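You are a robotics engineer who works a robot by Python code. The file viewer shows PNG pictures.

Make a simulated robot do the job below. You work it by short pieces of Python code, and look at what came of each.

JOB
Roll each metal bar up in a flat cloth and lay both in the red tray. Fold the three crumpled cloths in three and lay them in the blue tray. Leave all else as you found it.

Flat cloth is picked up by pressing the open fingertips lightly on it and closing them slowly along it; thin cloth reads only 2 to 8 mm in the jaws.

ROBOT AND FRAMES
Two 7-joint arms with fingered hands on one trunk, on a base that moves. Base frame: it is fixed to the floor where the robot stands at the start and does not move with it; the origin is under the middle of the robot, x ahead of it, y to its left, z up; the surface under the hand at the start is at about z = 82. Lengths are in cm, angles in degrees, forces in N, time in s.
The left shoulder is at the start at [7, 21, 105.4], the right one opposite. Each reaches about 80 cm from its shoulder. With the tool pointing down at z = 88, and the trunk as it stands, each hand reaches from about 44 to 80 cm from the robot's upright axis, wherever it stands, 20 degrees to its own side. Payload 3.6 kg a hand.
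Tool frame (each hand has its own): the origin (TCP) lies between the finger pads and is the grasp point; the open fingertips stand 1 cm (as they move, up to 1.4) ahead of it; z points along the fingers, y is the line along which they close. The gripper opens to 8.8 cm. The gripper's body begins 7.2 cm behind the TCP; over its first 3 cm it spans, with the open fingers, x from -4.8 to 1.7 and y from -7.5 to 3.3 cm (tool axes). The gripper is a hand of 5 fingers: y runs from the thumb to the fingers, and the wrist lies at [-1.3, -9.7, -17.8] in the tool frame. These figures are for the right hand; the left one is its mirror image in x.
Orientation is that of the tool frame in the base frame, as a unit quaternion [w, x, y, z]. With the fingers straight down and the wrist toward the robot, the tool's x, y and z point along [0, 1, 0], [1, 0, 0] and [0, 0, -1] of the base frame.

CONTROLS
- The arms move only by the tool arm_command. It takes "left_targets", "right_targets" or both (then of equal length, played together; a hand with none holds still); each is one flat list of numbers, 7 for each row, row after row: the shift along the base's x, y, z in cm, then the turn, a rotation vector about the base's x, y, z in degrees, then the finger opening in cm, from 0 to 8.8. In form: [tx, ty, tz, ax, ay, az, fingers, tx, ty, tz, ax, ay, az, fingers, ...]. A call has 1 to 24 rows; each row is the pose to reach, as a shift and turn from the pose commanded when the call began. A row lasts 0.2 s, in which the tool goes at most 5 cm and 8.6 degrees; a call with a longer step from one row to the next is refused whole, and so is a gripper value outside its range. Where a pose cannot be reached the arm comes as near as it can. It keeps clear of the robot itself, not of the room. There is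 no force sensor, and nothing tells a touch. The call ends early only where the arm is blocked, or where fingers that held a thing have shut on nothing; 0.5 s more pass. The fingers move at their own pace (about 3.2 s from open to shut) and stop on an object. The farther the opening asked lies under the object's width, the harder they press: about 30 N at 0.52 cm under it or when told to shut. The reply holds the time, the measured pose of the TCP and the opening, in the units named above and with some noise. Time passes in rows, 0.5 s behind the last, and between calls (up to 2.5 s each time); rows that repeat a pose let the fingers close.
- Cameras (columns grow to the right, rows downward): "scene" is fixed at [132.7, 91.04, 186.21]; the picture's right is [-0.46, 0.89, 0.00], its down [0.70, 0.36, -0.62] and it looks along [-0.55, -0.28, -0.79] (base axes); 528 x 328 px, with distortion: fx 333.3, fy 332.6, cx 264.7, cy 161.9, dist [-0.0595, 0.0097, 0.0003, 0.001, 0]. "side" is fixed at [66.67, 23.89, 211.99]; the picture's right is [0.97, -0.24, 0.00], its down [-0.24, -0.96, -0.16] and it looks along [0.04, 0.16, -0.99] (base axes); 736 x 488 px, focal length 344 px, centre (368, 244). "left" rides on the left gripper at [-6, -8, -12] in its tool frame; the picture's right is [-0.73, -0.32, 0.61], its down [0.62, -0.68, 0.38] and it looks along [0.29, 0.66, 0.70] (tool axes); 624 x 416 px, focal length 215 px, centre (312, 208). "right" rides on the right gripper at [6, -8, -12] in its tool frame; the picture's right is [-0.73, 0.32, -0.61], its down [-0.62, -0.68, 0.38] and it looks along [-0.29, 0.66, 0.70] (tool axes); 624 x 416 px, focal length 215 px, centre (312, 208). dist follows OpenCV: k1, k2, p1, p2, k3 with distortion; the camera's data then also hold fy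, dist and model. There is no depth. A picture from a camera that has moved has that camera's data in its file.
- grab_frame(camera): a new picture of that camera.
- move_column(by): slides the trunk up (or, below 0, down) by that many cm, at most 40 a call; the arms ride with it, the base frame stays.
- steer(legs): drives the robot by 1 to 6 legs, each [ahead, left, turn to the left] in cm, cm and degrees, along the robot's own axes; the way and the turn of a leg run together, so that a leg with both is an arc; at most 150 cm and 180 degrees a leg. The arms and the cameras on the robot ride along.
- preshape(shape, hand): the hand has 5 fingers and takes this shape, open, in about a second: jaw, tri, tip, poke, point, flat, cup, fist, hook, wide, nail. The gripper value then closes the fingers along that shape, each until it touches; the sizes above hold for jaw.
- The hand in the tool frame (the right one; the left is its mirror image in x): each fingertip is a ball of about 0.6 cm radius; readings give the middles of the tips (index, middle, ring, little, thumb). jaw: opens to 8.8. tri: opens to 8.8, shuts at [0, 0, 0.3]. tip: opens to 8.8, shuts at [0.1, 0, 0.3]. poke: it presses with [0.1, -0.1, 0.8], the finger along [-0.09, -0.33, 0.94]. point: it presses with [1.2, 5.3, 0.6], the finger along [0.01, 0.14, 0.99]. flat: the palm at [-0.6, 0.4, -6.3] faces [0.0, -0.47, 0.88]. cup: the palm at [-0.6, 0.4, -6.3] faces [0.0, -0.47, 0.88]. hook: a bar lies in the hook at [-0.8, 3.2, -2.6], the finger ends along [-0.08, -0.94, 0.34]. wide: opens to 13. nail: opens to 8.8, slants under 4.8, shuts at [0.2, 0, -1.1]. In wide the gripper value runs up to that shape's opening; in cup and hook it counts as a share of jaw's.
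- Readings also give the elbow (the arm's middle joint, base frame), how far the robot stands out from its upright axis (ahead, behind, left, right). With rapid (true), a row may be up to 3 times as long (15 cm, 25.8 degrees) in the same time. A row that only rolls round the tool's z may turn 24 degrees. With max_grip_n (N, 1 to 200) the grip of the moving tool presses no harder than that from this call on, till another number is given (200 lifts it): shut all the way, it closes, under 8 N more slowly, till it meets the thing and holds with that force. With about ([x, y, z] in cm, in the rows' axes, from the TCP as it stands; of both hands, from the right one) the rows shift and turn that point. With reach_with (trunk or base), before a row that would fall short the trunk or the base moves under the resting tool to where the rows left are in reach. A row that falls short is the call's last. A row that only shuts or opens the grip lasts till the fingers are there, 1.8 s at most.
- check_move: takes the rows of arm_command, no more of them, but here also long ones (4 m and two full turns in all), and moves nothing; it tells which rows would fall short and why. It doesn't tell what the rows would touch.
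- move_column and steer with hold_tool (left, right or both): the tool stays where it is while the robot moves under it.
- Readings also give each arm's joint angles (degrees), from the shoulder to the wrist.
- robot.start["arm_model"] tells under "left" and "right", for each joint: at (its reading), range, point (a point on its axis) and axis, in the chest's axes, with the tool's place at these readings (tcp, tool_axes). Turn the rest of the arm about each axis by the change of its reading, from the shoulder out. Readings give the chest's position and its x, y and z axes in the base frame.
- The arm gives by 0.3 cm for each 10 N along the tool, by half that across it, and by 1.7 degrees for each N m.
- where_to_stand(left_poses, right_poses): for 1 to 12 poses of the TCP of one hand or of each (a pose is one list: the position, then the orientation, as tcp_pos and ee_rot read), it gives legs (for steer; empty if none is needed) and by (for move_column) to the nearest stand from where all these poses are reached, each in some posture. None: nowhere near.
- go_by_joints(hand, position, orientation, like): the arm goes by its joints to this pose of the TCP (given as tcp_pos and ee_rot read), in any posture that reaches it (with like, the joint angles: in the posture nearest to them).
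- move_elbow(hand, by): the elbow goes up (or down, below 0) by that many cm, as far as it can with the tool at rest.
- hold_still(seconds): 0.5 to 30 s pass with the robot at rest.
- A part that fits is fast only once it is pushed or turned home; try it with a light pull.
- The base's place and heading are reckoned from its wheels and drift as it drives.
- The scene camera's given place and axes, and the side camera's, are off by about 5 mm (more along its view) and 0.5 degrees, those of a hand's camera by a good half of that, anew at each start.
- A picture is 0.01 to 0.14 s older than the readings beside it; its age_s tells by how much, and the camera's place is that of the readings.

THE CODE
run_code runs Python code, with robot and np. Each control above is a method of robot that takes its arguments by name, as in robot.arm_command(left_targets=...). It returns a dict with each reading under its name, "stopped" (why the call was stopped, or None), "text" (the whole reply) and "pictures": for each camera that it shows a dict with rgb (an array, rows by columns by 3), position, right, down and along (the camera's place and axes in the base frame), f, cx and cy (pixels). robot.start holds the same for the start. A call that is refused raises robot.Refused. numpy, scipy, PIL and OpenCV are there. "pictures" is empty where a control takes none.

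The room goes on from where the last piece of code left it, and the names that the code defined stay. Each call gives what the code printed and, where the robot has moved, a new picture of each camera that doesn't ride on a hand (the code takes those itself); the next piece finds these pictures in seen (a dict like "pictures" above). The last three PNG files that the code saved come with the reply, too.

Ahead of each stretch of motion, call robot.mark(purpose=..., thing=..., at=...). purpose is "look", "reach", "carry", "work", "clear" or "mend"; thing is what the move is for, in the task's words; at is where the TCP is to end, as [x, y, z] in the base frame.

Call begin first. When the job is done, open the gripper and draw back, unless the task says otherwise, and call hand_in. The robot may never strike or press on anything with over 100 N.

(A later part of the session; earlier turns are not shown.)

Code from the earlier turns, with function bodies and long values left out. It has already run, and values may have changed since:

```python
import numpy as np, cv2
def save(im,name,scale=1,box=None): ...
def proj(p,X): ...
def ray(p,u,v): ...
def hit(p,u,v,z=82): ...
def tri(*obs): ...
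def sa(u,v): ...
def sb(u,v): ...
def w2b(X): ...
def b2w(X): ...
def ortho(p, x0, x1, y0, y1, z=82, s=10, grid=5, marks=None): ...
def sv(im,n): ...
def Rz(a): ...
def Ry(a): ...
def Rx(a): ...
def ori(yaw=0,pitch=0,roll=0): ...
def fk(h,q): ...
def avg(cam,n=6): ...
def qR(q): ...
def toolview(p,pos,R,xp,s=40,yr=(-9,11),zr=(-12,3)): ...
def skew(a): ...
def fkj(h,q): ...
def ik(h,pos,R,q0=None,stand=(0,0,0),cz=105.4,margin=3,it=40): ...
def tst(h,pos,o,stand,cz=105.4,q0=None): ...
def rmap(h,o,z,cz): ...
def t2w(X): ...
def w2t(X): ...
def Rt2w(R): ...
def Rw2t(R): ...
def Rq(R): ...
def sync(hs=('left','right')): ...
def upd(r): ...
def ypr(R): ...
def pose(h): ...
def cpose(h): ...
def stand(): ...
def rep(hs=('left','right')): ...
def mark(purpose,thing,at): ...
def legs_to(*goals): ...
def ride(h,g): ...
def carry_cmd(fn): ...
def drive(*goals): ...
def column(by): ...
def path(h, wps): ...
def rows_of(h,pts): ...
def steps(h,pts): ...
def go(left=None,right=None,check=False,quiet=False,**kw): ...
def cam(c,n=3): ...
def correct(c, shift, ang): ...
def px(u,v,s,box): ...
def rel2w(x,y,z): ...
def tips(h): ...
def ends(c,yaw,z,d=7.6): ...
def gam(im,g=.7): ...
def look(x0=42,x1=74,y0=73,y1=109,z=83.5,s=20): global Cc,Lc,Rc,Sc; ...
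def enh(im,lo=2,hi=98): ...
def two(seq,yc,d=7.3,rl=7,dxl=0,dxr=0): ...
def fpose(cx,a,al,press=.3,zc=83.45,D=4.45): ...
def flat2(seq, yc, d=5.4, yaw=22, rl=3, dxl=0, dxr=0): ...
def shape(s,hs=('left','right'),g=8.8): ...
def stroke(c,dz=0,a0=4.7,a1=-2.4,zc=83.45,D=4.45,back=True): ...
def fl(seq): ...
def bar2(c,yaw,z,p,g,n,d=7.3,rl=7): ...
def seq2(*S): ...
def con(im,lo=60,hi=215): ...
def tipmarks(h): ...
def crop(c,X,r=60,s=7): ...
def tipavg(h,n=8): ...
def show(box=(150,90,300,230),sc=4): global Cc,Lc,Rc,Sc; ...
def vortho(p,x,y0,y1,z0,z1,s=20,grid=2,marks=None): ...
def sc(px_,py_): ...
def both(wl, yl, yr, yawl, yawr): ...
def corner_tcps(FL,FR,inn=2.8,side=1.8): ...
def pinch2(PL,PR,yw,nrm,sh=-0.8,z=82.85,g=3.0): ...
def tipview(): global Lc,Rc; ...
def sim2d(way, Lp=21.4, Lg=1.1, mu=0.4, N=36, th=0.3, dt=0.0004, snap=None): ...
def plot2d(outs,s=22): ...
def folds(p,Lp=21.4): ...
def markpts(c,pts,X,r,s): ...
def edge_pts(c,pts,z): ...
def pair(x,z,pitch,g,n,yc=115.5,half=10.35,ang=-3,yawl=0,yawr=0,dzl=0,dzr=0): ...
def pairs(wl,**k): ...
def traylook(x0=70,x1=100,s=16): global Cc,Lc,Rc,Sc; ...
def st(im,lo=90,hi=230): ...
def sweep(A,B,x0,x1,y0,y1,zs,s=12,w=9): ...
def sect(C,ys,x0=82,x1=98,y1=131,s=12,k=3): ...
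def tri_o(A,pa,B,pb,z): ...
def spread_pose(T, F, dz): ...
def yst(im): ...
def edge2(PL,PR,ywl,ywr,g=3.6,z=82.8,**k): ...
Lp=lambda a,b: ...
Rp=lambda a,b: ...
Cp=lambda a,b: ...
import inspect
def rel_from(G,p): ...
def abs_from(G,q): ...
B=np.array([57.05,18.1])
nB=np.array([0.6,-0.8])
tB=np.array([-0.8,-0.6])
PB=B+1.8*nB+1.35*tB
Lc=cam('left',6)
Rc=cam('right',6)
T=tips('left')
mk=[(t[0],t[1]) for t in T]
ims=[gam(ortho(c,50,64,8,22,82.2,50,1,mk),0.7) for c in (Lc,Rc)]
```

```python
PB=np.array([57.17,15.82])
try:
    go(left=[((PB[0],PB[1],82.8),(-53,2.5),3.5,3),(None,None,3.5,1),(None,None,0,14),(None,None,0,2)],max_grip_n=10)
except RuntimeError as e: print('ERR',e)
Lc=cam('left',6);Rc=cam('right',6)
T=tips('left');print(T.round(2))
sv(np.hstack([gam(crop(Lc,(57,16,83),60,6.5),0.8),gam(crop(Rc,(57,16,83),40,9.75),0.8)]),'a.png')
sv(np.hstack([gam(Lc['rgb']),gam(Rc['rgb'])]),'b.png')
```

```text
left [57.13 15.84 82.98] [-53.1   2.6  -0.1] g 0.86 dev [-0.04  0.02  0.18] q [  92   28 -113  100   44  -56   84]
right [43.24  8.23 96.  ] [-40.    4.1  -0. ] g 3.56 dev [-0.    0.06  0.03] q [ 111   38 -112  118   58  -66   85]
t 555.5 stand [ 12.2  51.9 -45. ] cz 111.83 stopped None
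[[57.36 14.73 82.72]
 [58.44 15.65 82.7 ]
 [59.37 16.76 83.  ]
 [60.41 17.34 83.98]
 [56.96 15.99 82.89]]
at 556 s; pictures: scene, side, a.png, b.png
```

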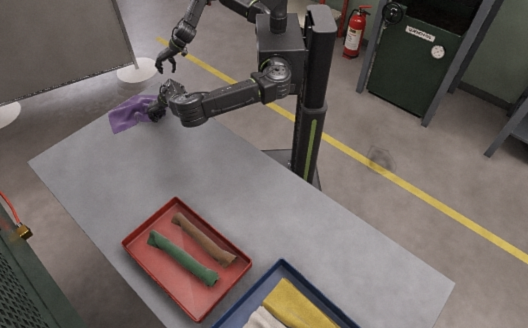

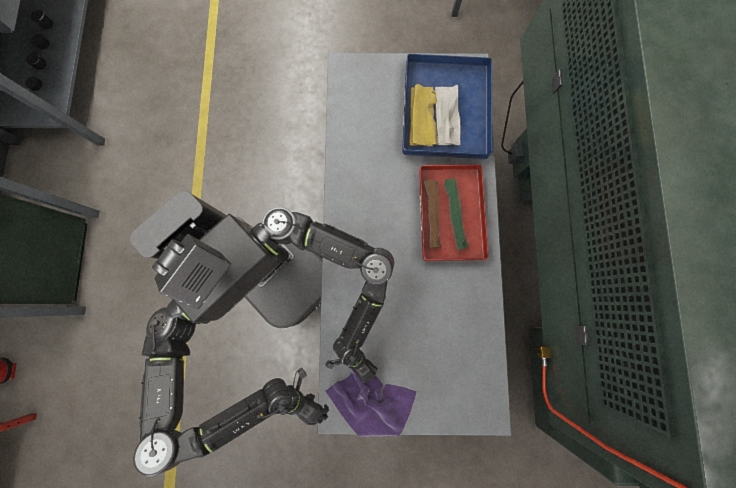

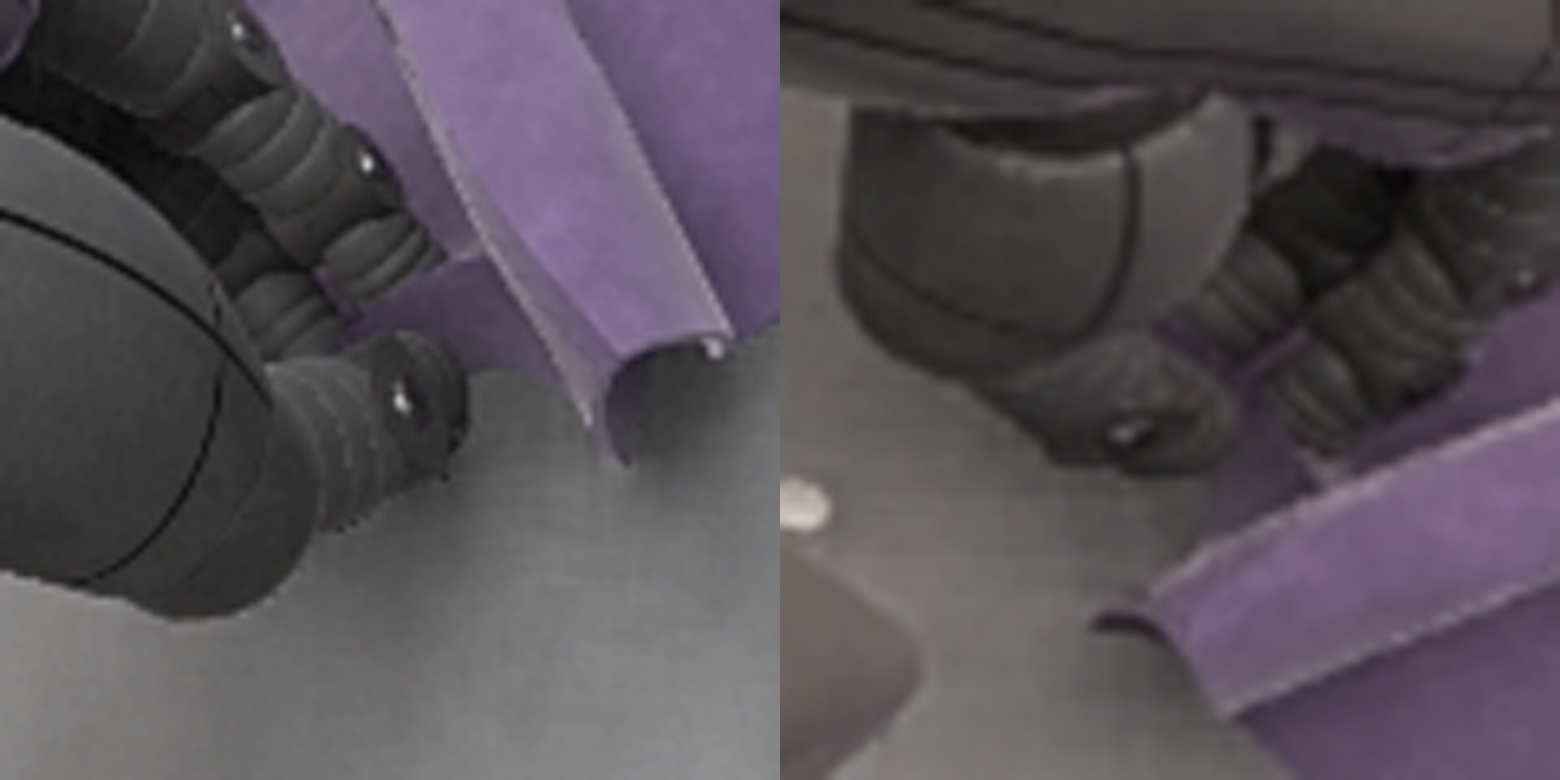

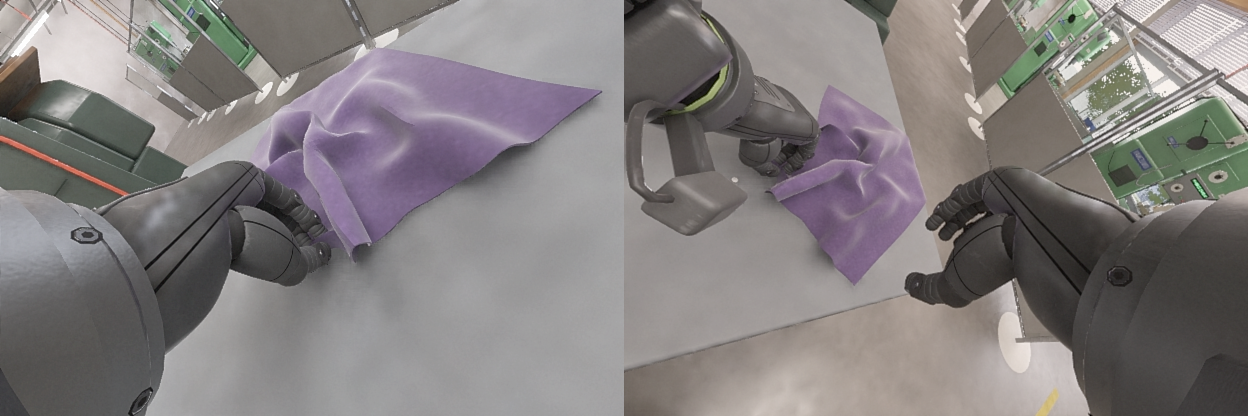

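```python
mark('reach','purple cloth',(45.7,7.9,82.8))
go(left=[((57.6,16.3,84.0),None,0,2),((61.2,20.4,85.0),(-53,2.5),0,6)],right=[((45.9,8.1,85.2),(-53,2.5),3.5,8)])
Lc=cam('left',6);Rc=cam('right',6)
T=tips('right');print(T.round(2))
mk=[(t[0],t[1]) for t in T]
ims=[gam(ortho(c,40,54,2,16,82.2,50,1,mk),0.7) for c in (Lc,Rc)]
sv(np.hstack(ims),'a.png')
sv(np.hstack([gam(Lc['rgb']),gam(Rc['rgb'])]),'b.png')
```

```text
left [61.18 20.5  84.98] [-53.2   2.4  -0.1] g 0.56 dev [-0.02  0.1  -0.02] q [  96   39 -115  106   46  -53   79]
right [45.91  8.16 85.23] [-52.9   2.6  -0.1] g 3.53 dev [0.01 0.06 0.03] q [  98   27 -116  107   47  -70  103]
t 557.7 stand [ 12.2  51.9 -45. ] cz 111.89 stopped None
[[47.8   6.55 85.06]
 [46.61  5.69 85.07]
 [45.58  4.86 85.37]
 [44.51  4.05 86.32]
 [44.44 10.02 84.92]]
at 558 s; pictures: scene, side, a.png, b.png
```

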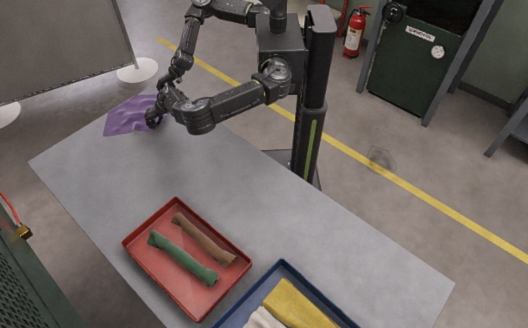

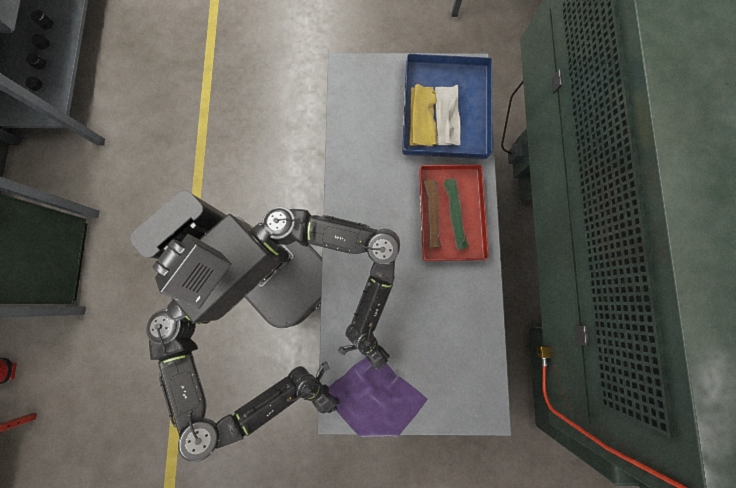

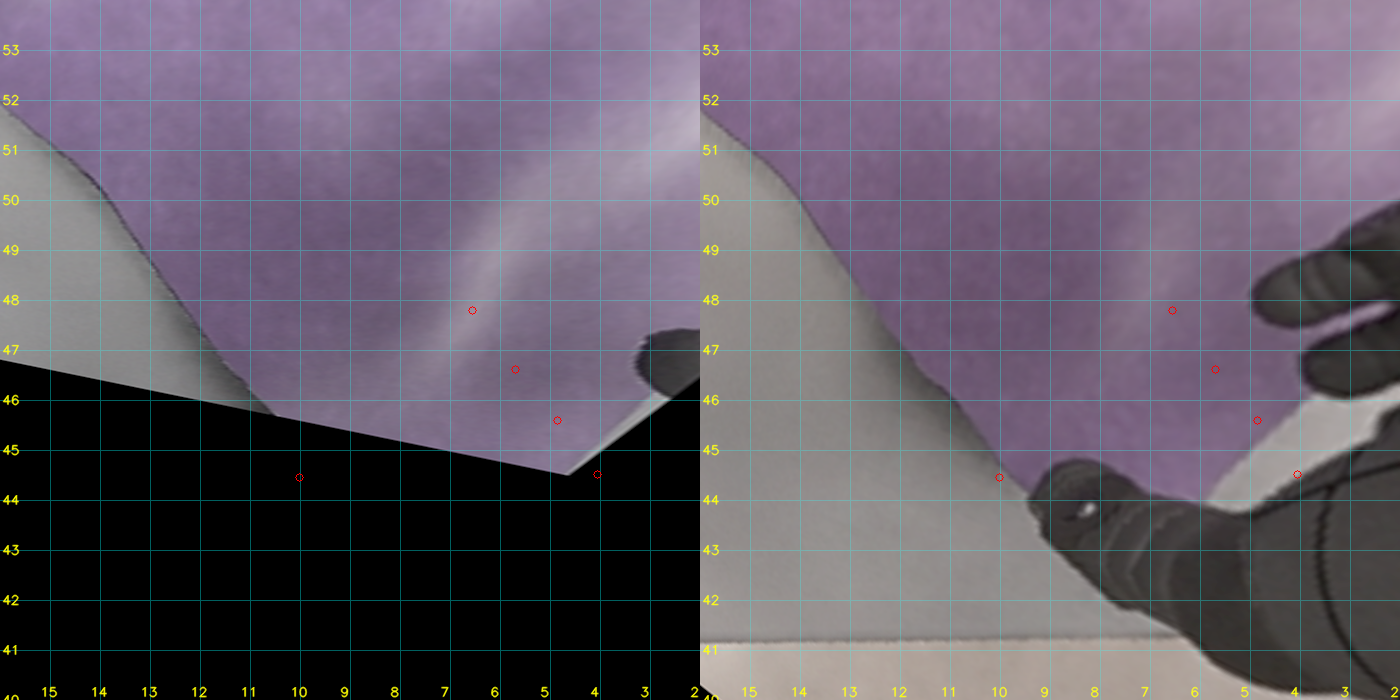

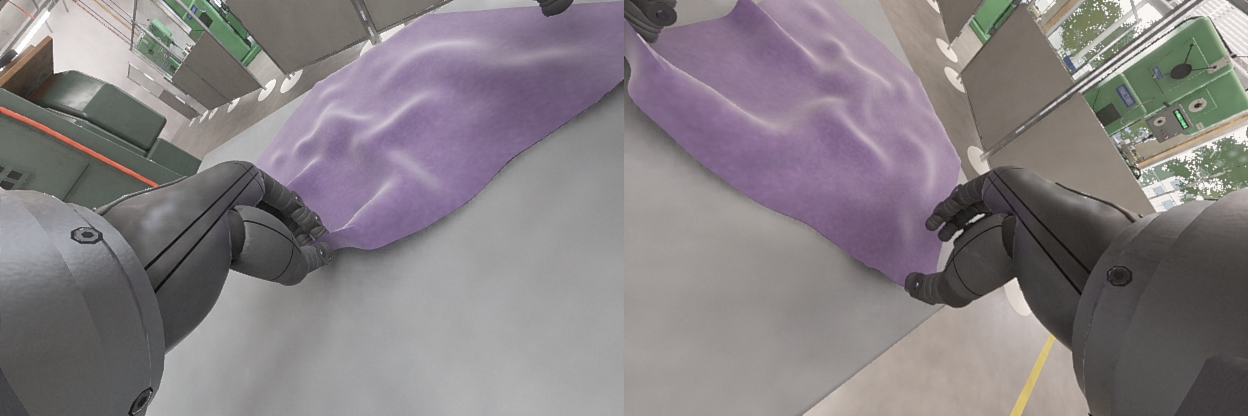

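```python
PA=np.array([44.52,7.42])
mark('reach','purple cloth',(PA[0],PA[1],82.8))
try:
    go(right=[((PA[0],PA[1],84.0),(-50,2.5),3.5,2),((PA[0],PA[1],82.8),(-50,2.5),3.5,2),(None,None,3.5,1),(None,None,0,14),(None,None,0,2)],max_grip_n=10)
except RuntimeError as e: print('ERR',e)
Lc=cam('left',6);Rc=cam('right',6)
T=tips('right');print(T.round(2))
sv(np.hstack([gam(crop(Lc,pose('left')[0],60,6.5),0.8),gam(crop(Rc,pose('right')[0],60,6.5),0.8)]),'a.png')
sv(np.hstack([gam(Lc['rgb']),gam(Rc['rgb'])]),'b.png')
```

```text
left [61.18 20.51 84.99] [-53.1   2.4  -0.1] g 0.54 dev [-0.02  0.11 -0.01] q [  96   39 -115  105   46  -53   79]
right [44.55  7.5  82.97] [-50.    2.5  -0.2] g 0.89 dev [0.03 0.08 0.17] q [  95   30 -118  108   43  -66  102]
t 562.8 stand [ 12.2  51.9 -45. ] cz 111.9 stopped None
[[45.69  6.99 82.73]
 [44.44  6.36 82.9 ]
 [43.14  5.56 83.05]
 [42.3   4.67 84.01]
 [44.6   7.67 82.95]]
at 563 s; pictures: scene, side, a.png, b.png
```

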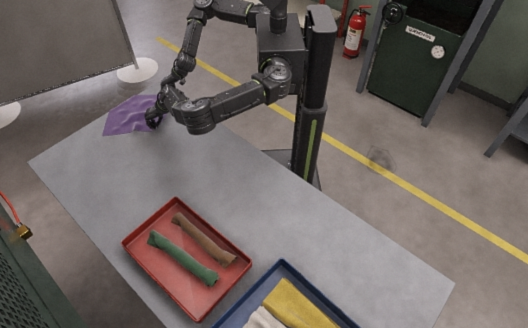

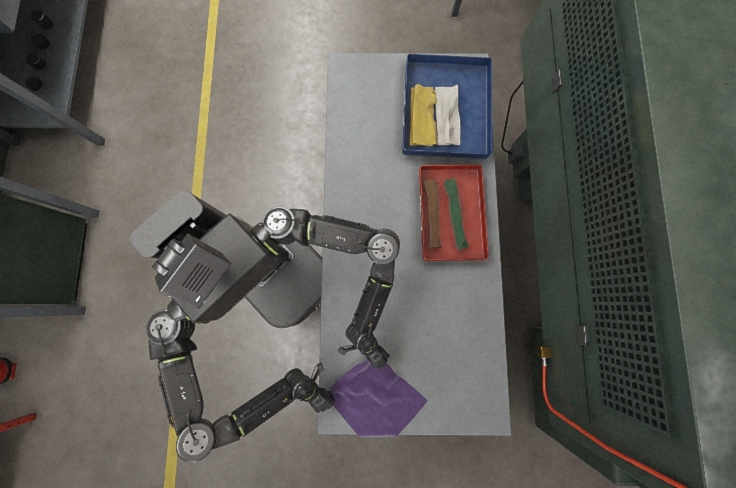

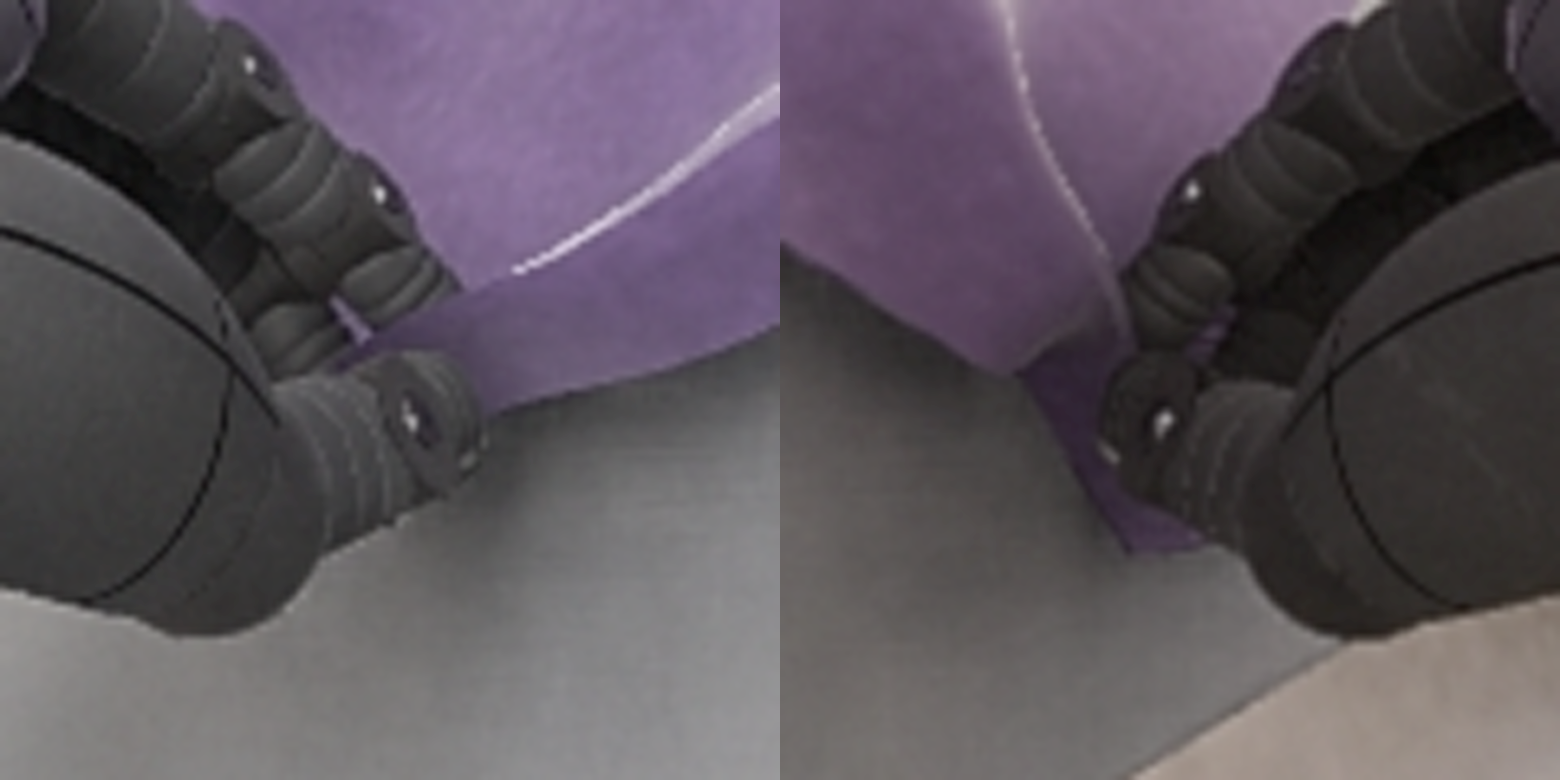

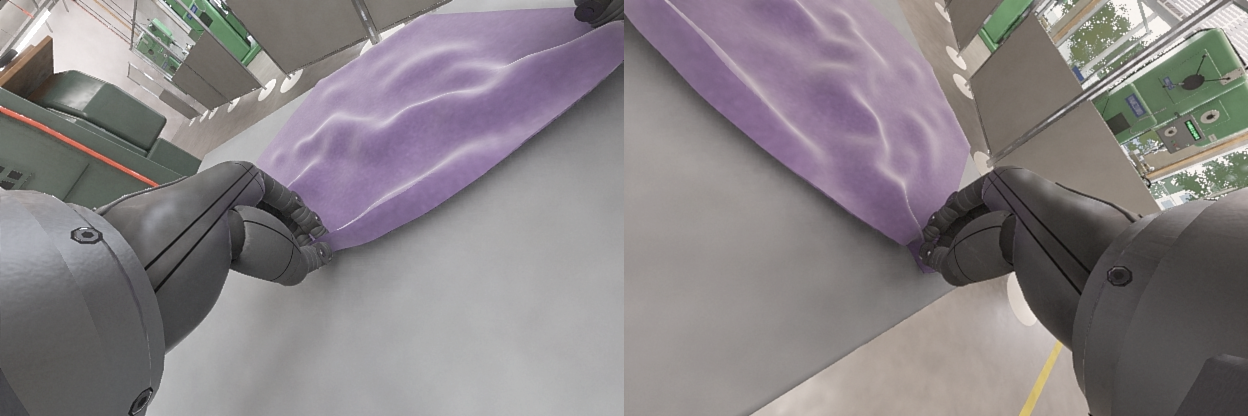

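```python
def pr(wl,half=10.55):
    Ls=[];Rs=[]
    for (mx,my,z,yaw,pitch,n) in wl:
        l=np.array([-np.sin(np.radians(yaw)),np.cos(np.radians(yaw))])*half
        Ls.append(((mx+l[0],my+l[1],z),(yaw,pitch),0,n)); Rs.append(((mx-l[0],my-l[1],z),(yaw,pitch),0,n))
    return dict(left=Ls,right=Rs)
kw=pr([(53.0,13.9,86.5,-52,3,3),(56,11.8,98,-51,10,6),(65.5,10.5,114.5,-50,22,9)])
r=go(check=True,**kw);print(r['text'][:300])
```

```text
left rows 18 max step 2.4 cm 1.3 deg
right rows 18 max step 2.3 cm 1.3 deg
every row is in reach
left fingertips at the last pose, as now bent (base frame): [[77.1, -0.8, 114.6], [78.3, -0.1, 114.6], [79.3, 1.0, 114.6], [80.4, 1.8, 115.6], [76.9, 0.5, 114.4]]
right fingertips at the last pose, as now bent (base frame): [[59.2, -9.9, 114.6], [57.8, -10.2, 114.7], [56.4, -10.6, 114.7], [55.2, -11.0, 115.7], [58.3, -9.0, 114.5]]
every row is in reach
left fingertips at the last pose, as now bent (base frame): [[77.1, -0.8, 114.6], [78.3, -0.1, 114.6], [79.3, 1.0, 114.6], [80.4, 1.8, 115.6], [76.9, 0.5, 114.4]]
right fingertips at the last pose, as now bent (base frame): [[59.2, -9.9, 114.6], [57.8, -10.2, 114.7], [56.4, -10
at 563 s; pictures: scene, side
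```

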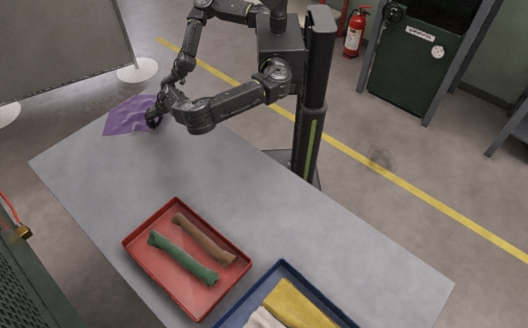

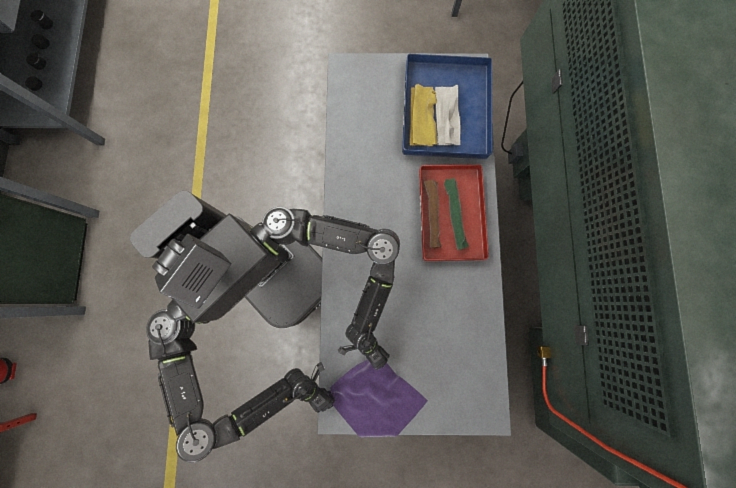

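```python
mark('carry','purple cloth',(65.5,10.5,114.5))
try:
    go(**kw)
except RuntimeError as e: print('ERR',e)
Lc=cam('left',6);Rc=cam('right',6);Cc=cam('scene',6);Sc=cam('side',6)
sv(np.hstack([gam(Lc['rgb']),gam(Rc['rgb'])]),'b.png')
sv(np.hstack([gam(crop(Cc,(65,10,101),55,7),0.7),gam(crop(Sc,(65,10,104),70,5.5),0.7)]),'a.png')
```

```text
!! time_s: 564.9
left_tcp_pos: [67.43, 4.27, 94.83]
left_ee_rot: [0.07, 0.974, 0.217, 0.016]
left_grip_width: 0.54
left_shape: jaw
left_fingertips: [[-0.49, 0.9, 0.4], [0.96, 0.82, 0.19], [2.21, 0.27, -0.01], [3.64, 0.49, -1.04], [-0.13, -0.27, 0.01]]
left_joint angles: [106.4, 40.6, -111.9, 106.6, 53.7, -56.5, 75.5]
left_elbow: [75.4, 41.8, 117.8]
right_tcp_pos: [48.35, -4.66, 95.05]
right_ee_rot: [0.069, 0.973, 0.218, 0.014]
right_grip_width: 0.0
right_shape: jaw
right_fingertips: [[0.51, 0.3, 0.21], [-0.91, 0.49, 0.32], [-2.29, 0.17, -0.06], [-3.59, 0.45, -0.96], [-0.12, -0.46, 0.3]]
right_joint angles: [107.7, 30.9, -111.9, 109.0, 53.1, -71.5, 94.9]
right_elbow: [14.0, 1.5, 119.2]
left joints allow a turn about the tool's z of: [110.0, -100.0]
right joints allow a turn about the tool's z of: [80.0, -130.0]
trunk travel left (down, up): [-65.4, 28.6]
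robot x, y, heading: [25.58, 48.28, -58.6]
stands out: [63.0, 27.0, 46.0, 41.0]
chest position: [26.01, 47.97, 111.79]
chest axes: [[0.5218, -0.853, -0.0034], [0.853, 0.5218, -0.0003], [0.002, -0.0027, 1.0]]
stopped in row 8 (right hand): the held thing left the tool; the commanded pose is now the measured one
left [63.25 18.99 94.83] [-51.3   8.2   0. ] g 0.54 dev [-10.33   1.71 -19.67] q [ 106   41 -112  107   54  -56   76]
right [46.81  5.82 95.05] [-51.2   8.1  -0.2] g 0.0 dev [-10.61   2.1  -19.45] q [ 108   31 -112  109   53  -72   95]
t 564.9 stand [ 12.2  51.9 -45. ] cz 111.79 stopped stopped in row 8 (right hand): the held thing left the tool; the commanded pose is now the measured one
ERR stopped
at 567 s; pictures: scene, side, b.png, a.png
```

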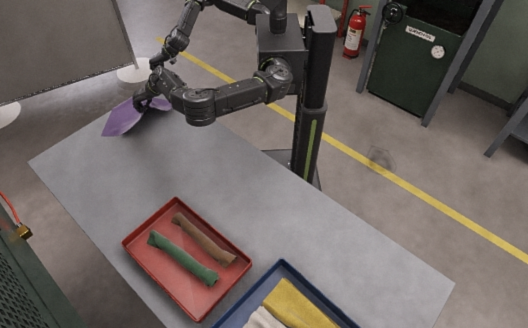

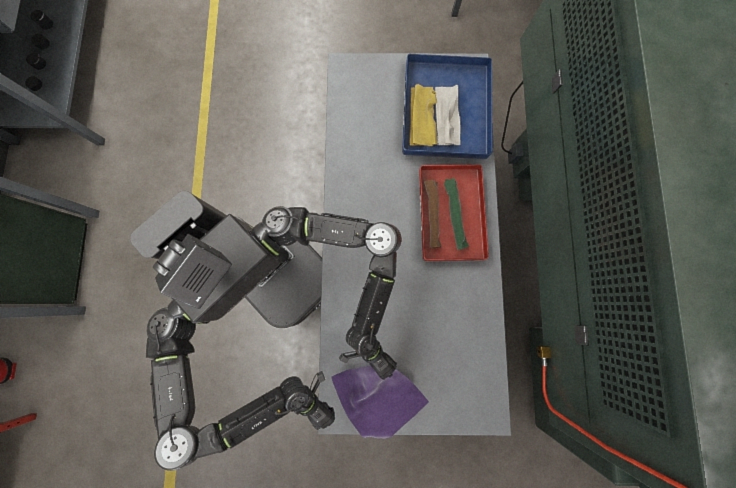

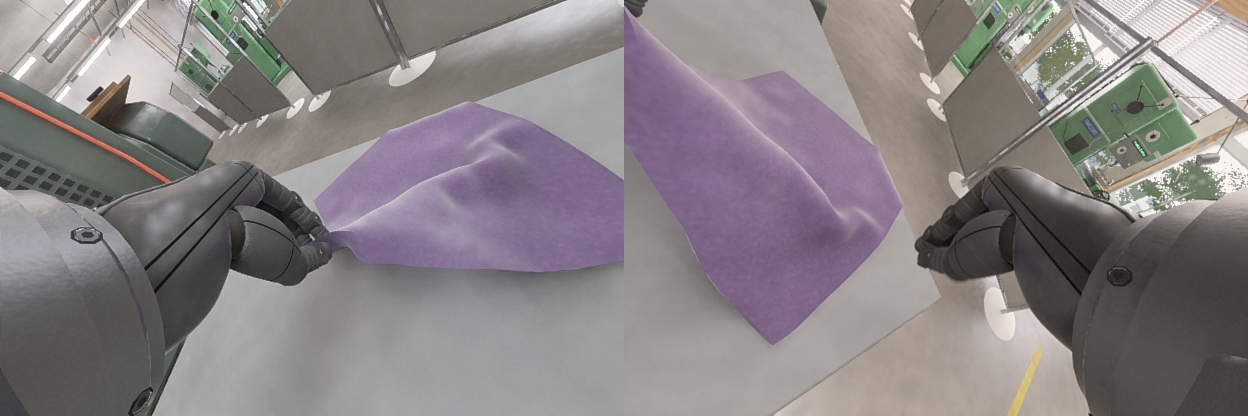

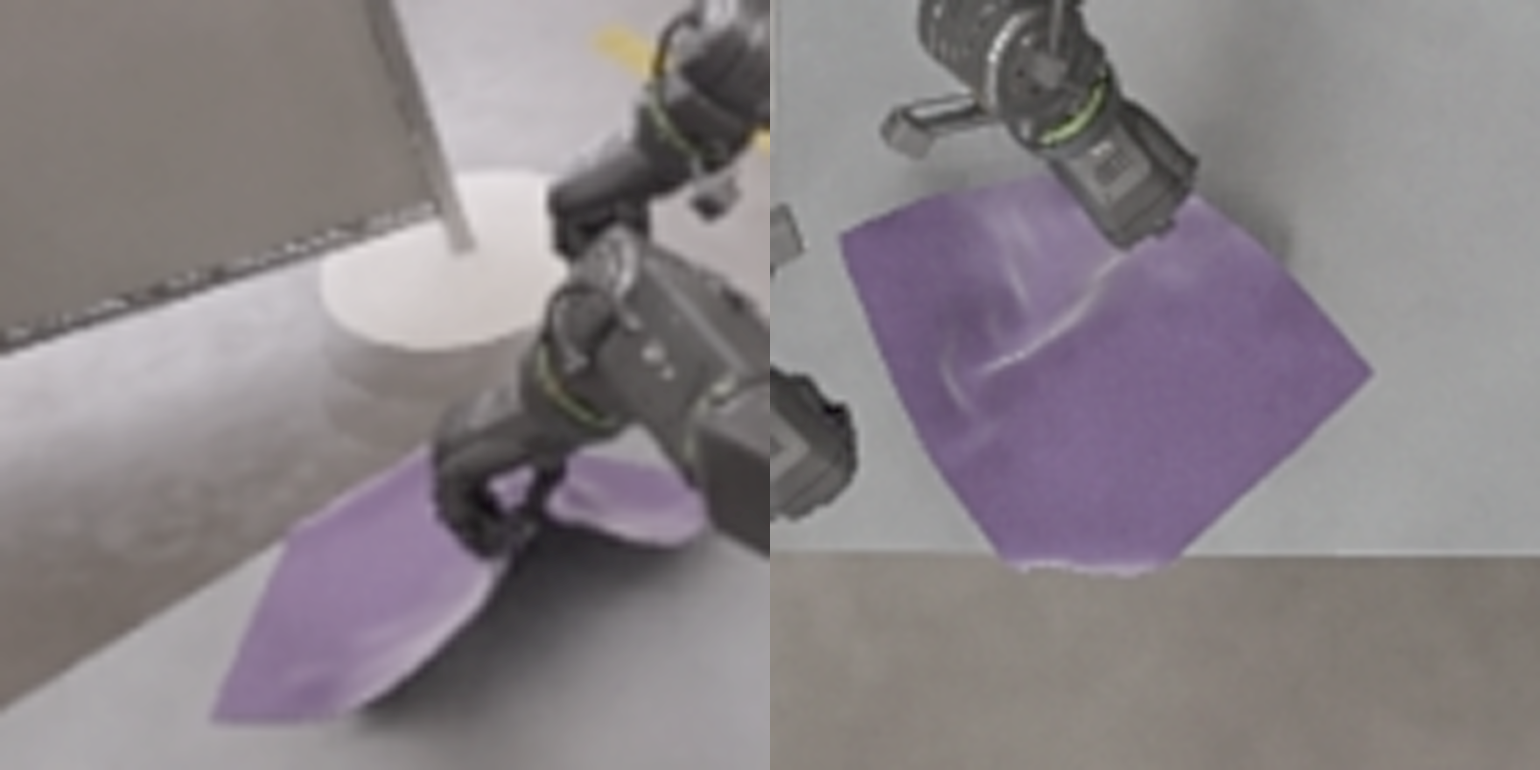

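```python
sync()
Lc=cam('left',6);Rc=cam('right',6);Cc=cam('scene',6);Sc=cam('side',6)
ims=[gam(ortho(c,40,82,-10,26,82.2,15,2),0.7) for c in (Sc,Lc,Rc)]
sv(np.hstack(ims),'a.png')
sv(np.hstack([gam(crop(Rc,(48,13,82.5),110,3.6),0.8),gam(crop(Cc,(53,14,86),44,9),0.7)]),'b.png')
rep()
```

```text
left [63.25 18.99 94.83] [-51.3   8.2   0. ] g 0.54 dev [0. 0. 0.] q [ 106   41 -112  107   54  -56   76]
right [46.81  5.82 95.05] [-51.2   8.1  -0.2] g 0.0 dev [0. 0. 0.] q [ 108   31 -112  109   53  -72   95]
t 564.9 stand [ 12.2  51.9 -45. ] cz 111.79 stopped stopped in row 8 (right hand): the held thing left the tool; the commanded pose is now the measured one
at 567 s; pictures: a.png, b.png
```

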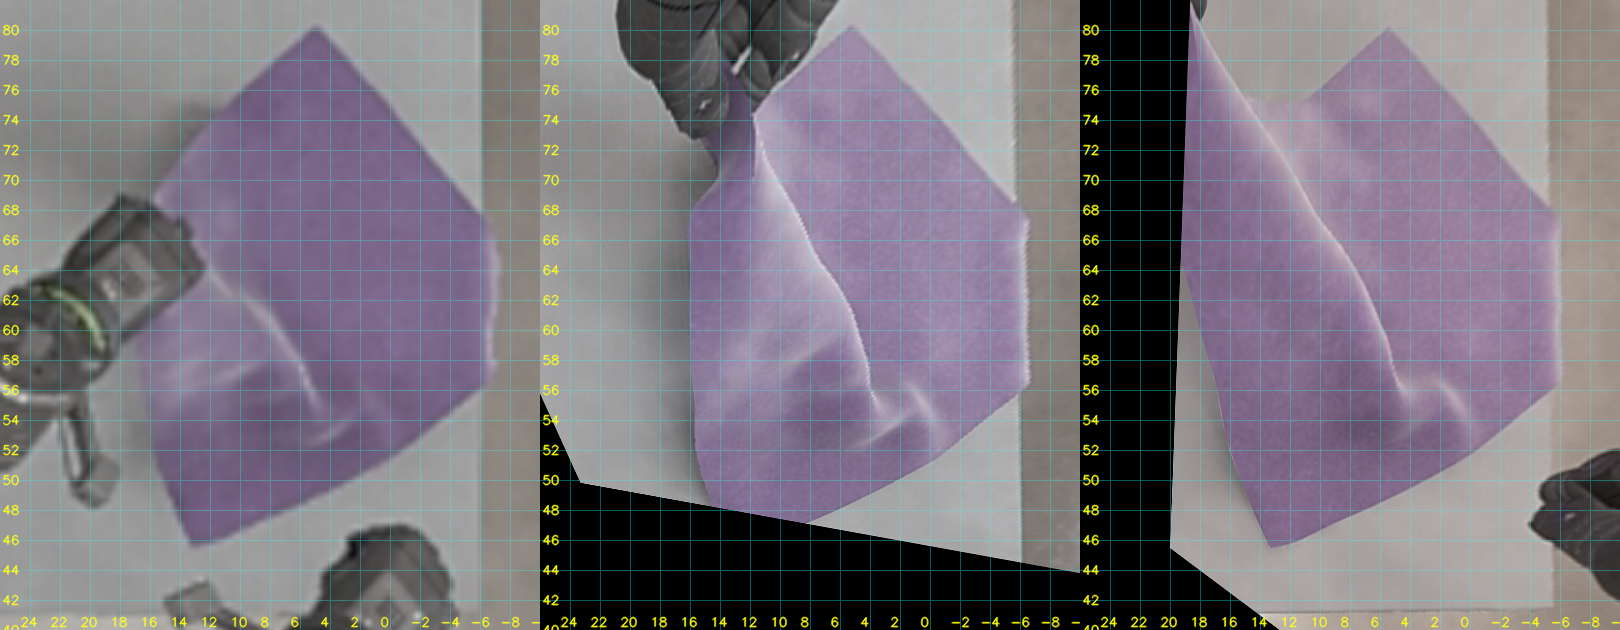

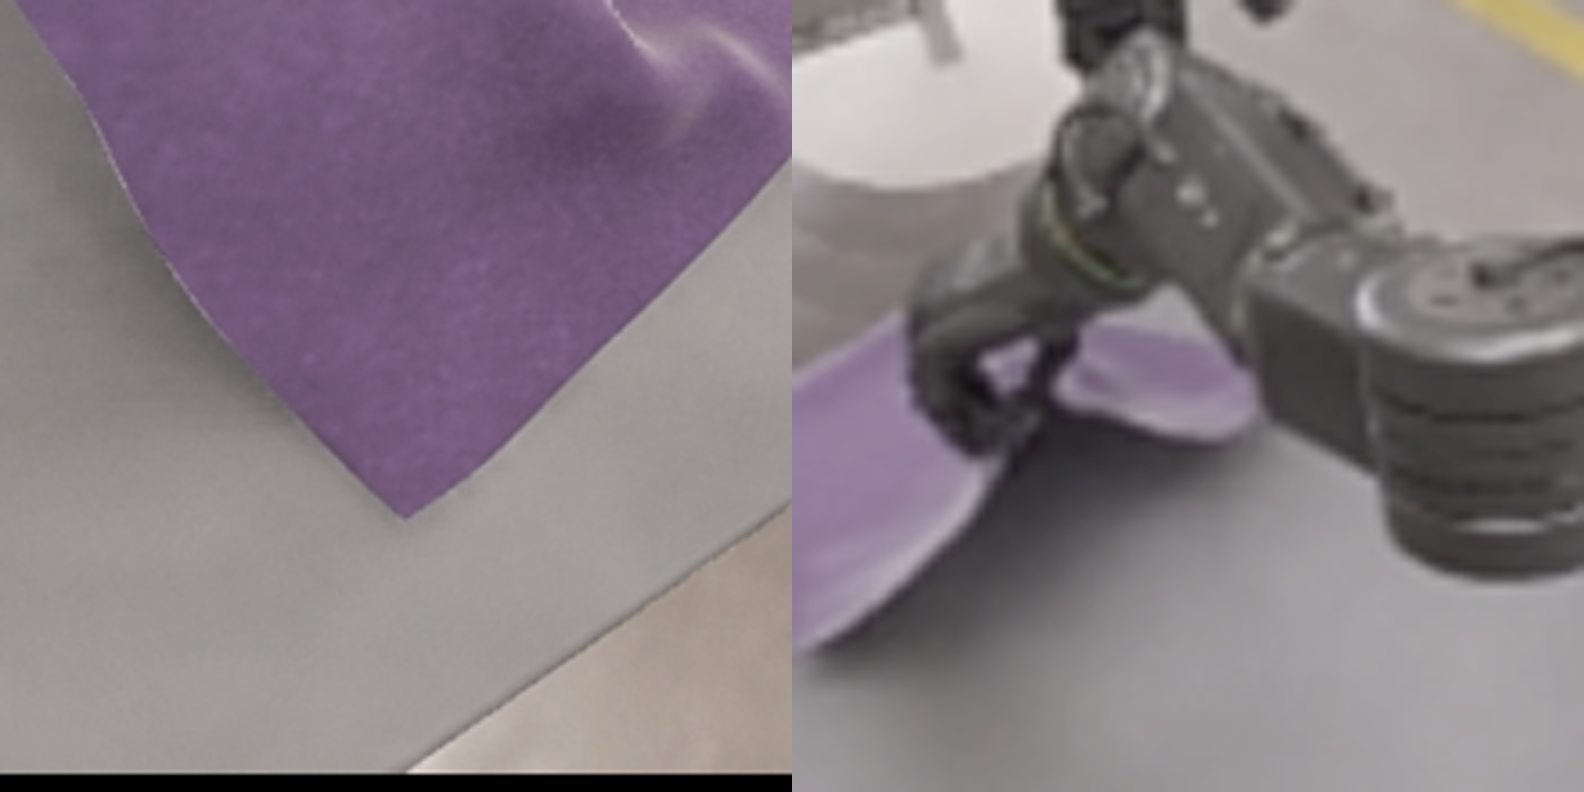

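```python
A=np.array([45.5,13.2]);nA=np.array([0.43,-0.903]);tA=np.array([0.903,0.43])
PA=A+2.1*nA+1.9*tA;print(PA)
mark('mend','purple cloth',(PA[0],PA[1],82.8))
kw=dict(right=[((47.4,9.0,89.5),(-57,6),3.0,4),((PA[0],PA[1],85.0),(-63,4),4.2,4)])
try:
    go(**kw)
except RuntimeError as e: print('ERR',e)
Lc=cam('left',6);Rc=cam('right',6)
T=tips('right');print(T.round(2))
mk=[(t[0],t[1]) for t in T]
ims=[gam(ortho(c,42,56,5,19,82.2,50,1,mk),0.7) for c in (Lc,Rc)]
sv(np.hstack(ims),'a.png')
sv(np.hstack([gam(Lc['rgb']),gam(Rc['rgb'])]),'b.png')
```

```text
[48.1187 12.1207]
left [63.27 19.02 94.81] [-51.3   8.3   0.2] g 0.54 dev [ 0.01  0.03 -0.02] q [ 106   41 -112  107   54  -56   76]
right [48.12 12.1  85.01] [-63.2   4.1  -0.2] g 4.12 dev [ 0.   -0.02  0.01] q [ 103   13 -123  103   55  -74  120]
t 568.9 stand [ 12.2  51.9 -45. ] cz 111.8 stopped None
[[49.76  9.89 84.87]
 [48.5   9.29 84.89]
 [47.3   8.59 85.29]
 [46.16  8.07 86.18]
 [46.92 14.44 84.57]]
at 569 s; pictures: scene, side, a.png, b.png
```

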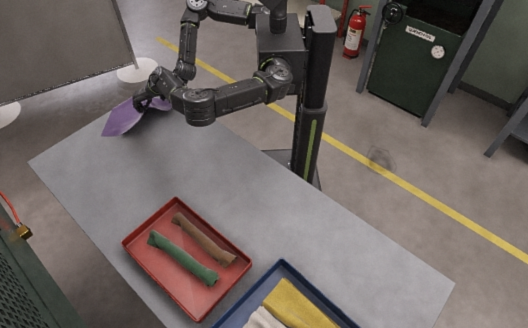

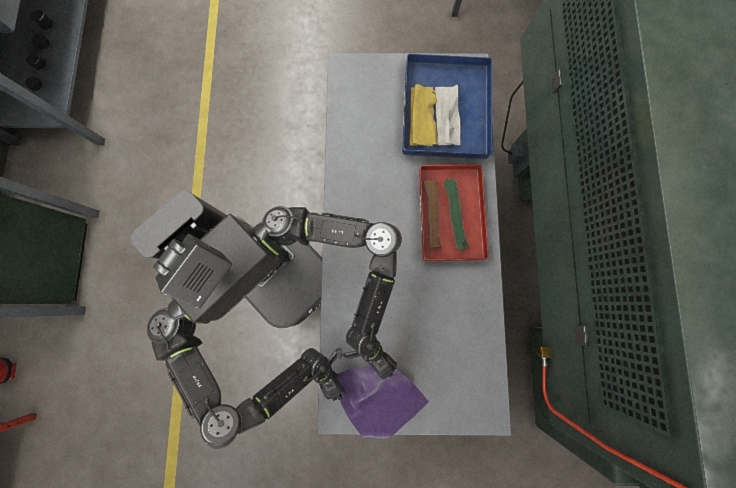

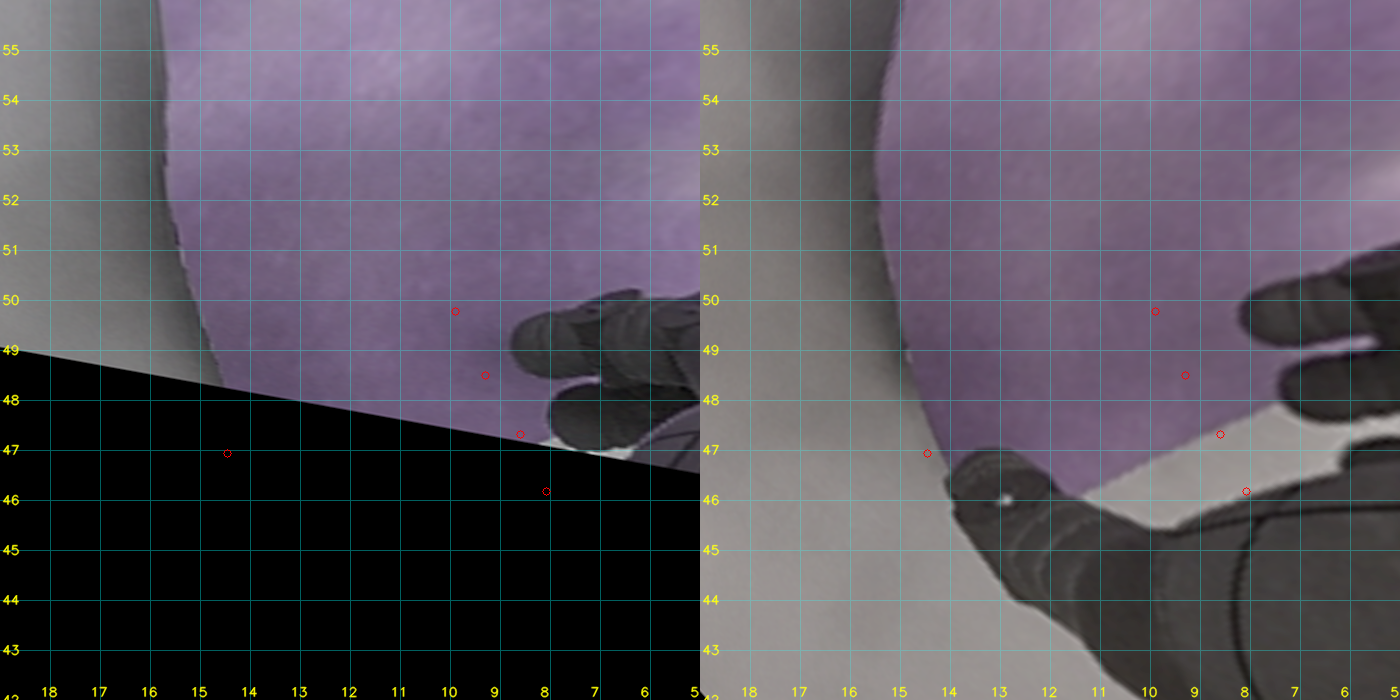

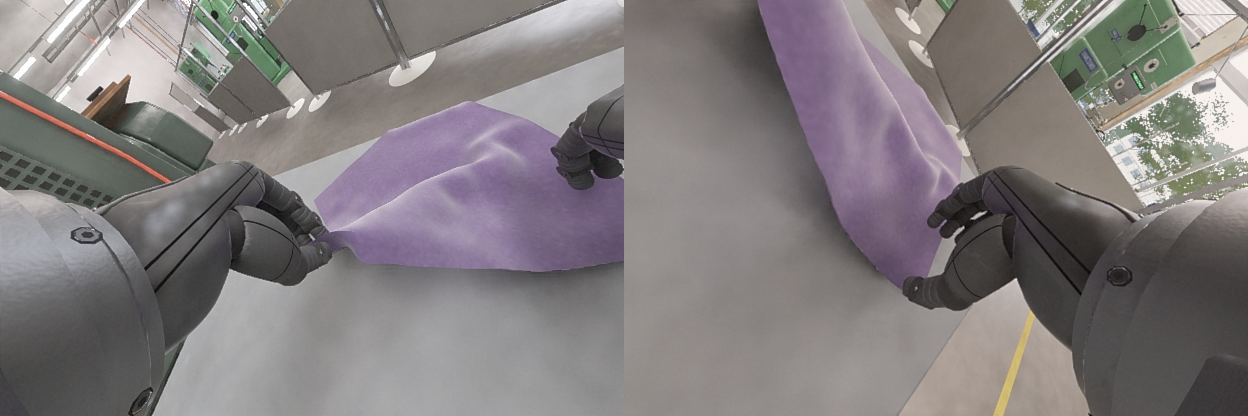

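```python
PA=np.array([48.05,12.35])
try:
    go(right=[((PA[0],PA[1],82.72),(-64,4),4.2,3),(None,None,4.2,1),(None,(-64,4.5),0,16),(None,None,0,2)],max_grip_n=11)
except RuntimeError as e: print('ERR',e)
Lc=cam('left',6);Rc=cam('right',6)
T=tips('right');print(T.round(2))
sv(np.hstack([gam(crop(Lc,pose('left')[0],60,6.5),0.8),gam(crop(Rc,pose('right')[0],60,6.5),0.8)]),'a.png')
sv(np.hstack([gam(Lc['rgb']),gam(Rc['rgb'])]),'b.png')
```

```text
left [63.25 19.05 94.84] [-51.3   8.3   0.2] g 0.54 dev [-0.    0.06  0.01] q [ 106   41 -112  107   54  -56   76]
right [48.1  12.43 82.92] [-64.    4.8   0.3] g 0.33 dev [0.05 0.08 0.2 ] q [ 100   12 -124  102   52  -75  123]
t 574.7 stand [ 12.2  51.9 -45. ] cz 111.8 stopped None
[[48.85 11.93 82.65]
 [47.63 11.38 82.75]
 [46.21 11.06 82.96]
 [45.16 10.42 83.98]
 [48.11 12.41 82.93]]
at 575 s; pictures: scene, side, a.png, b.png
```

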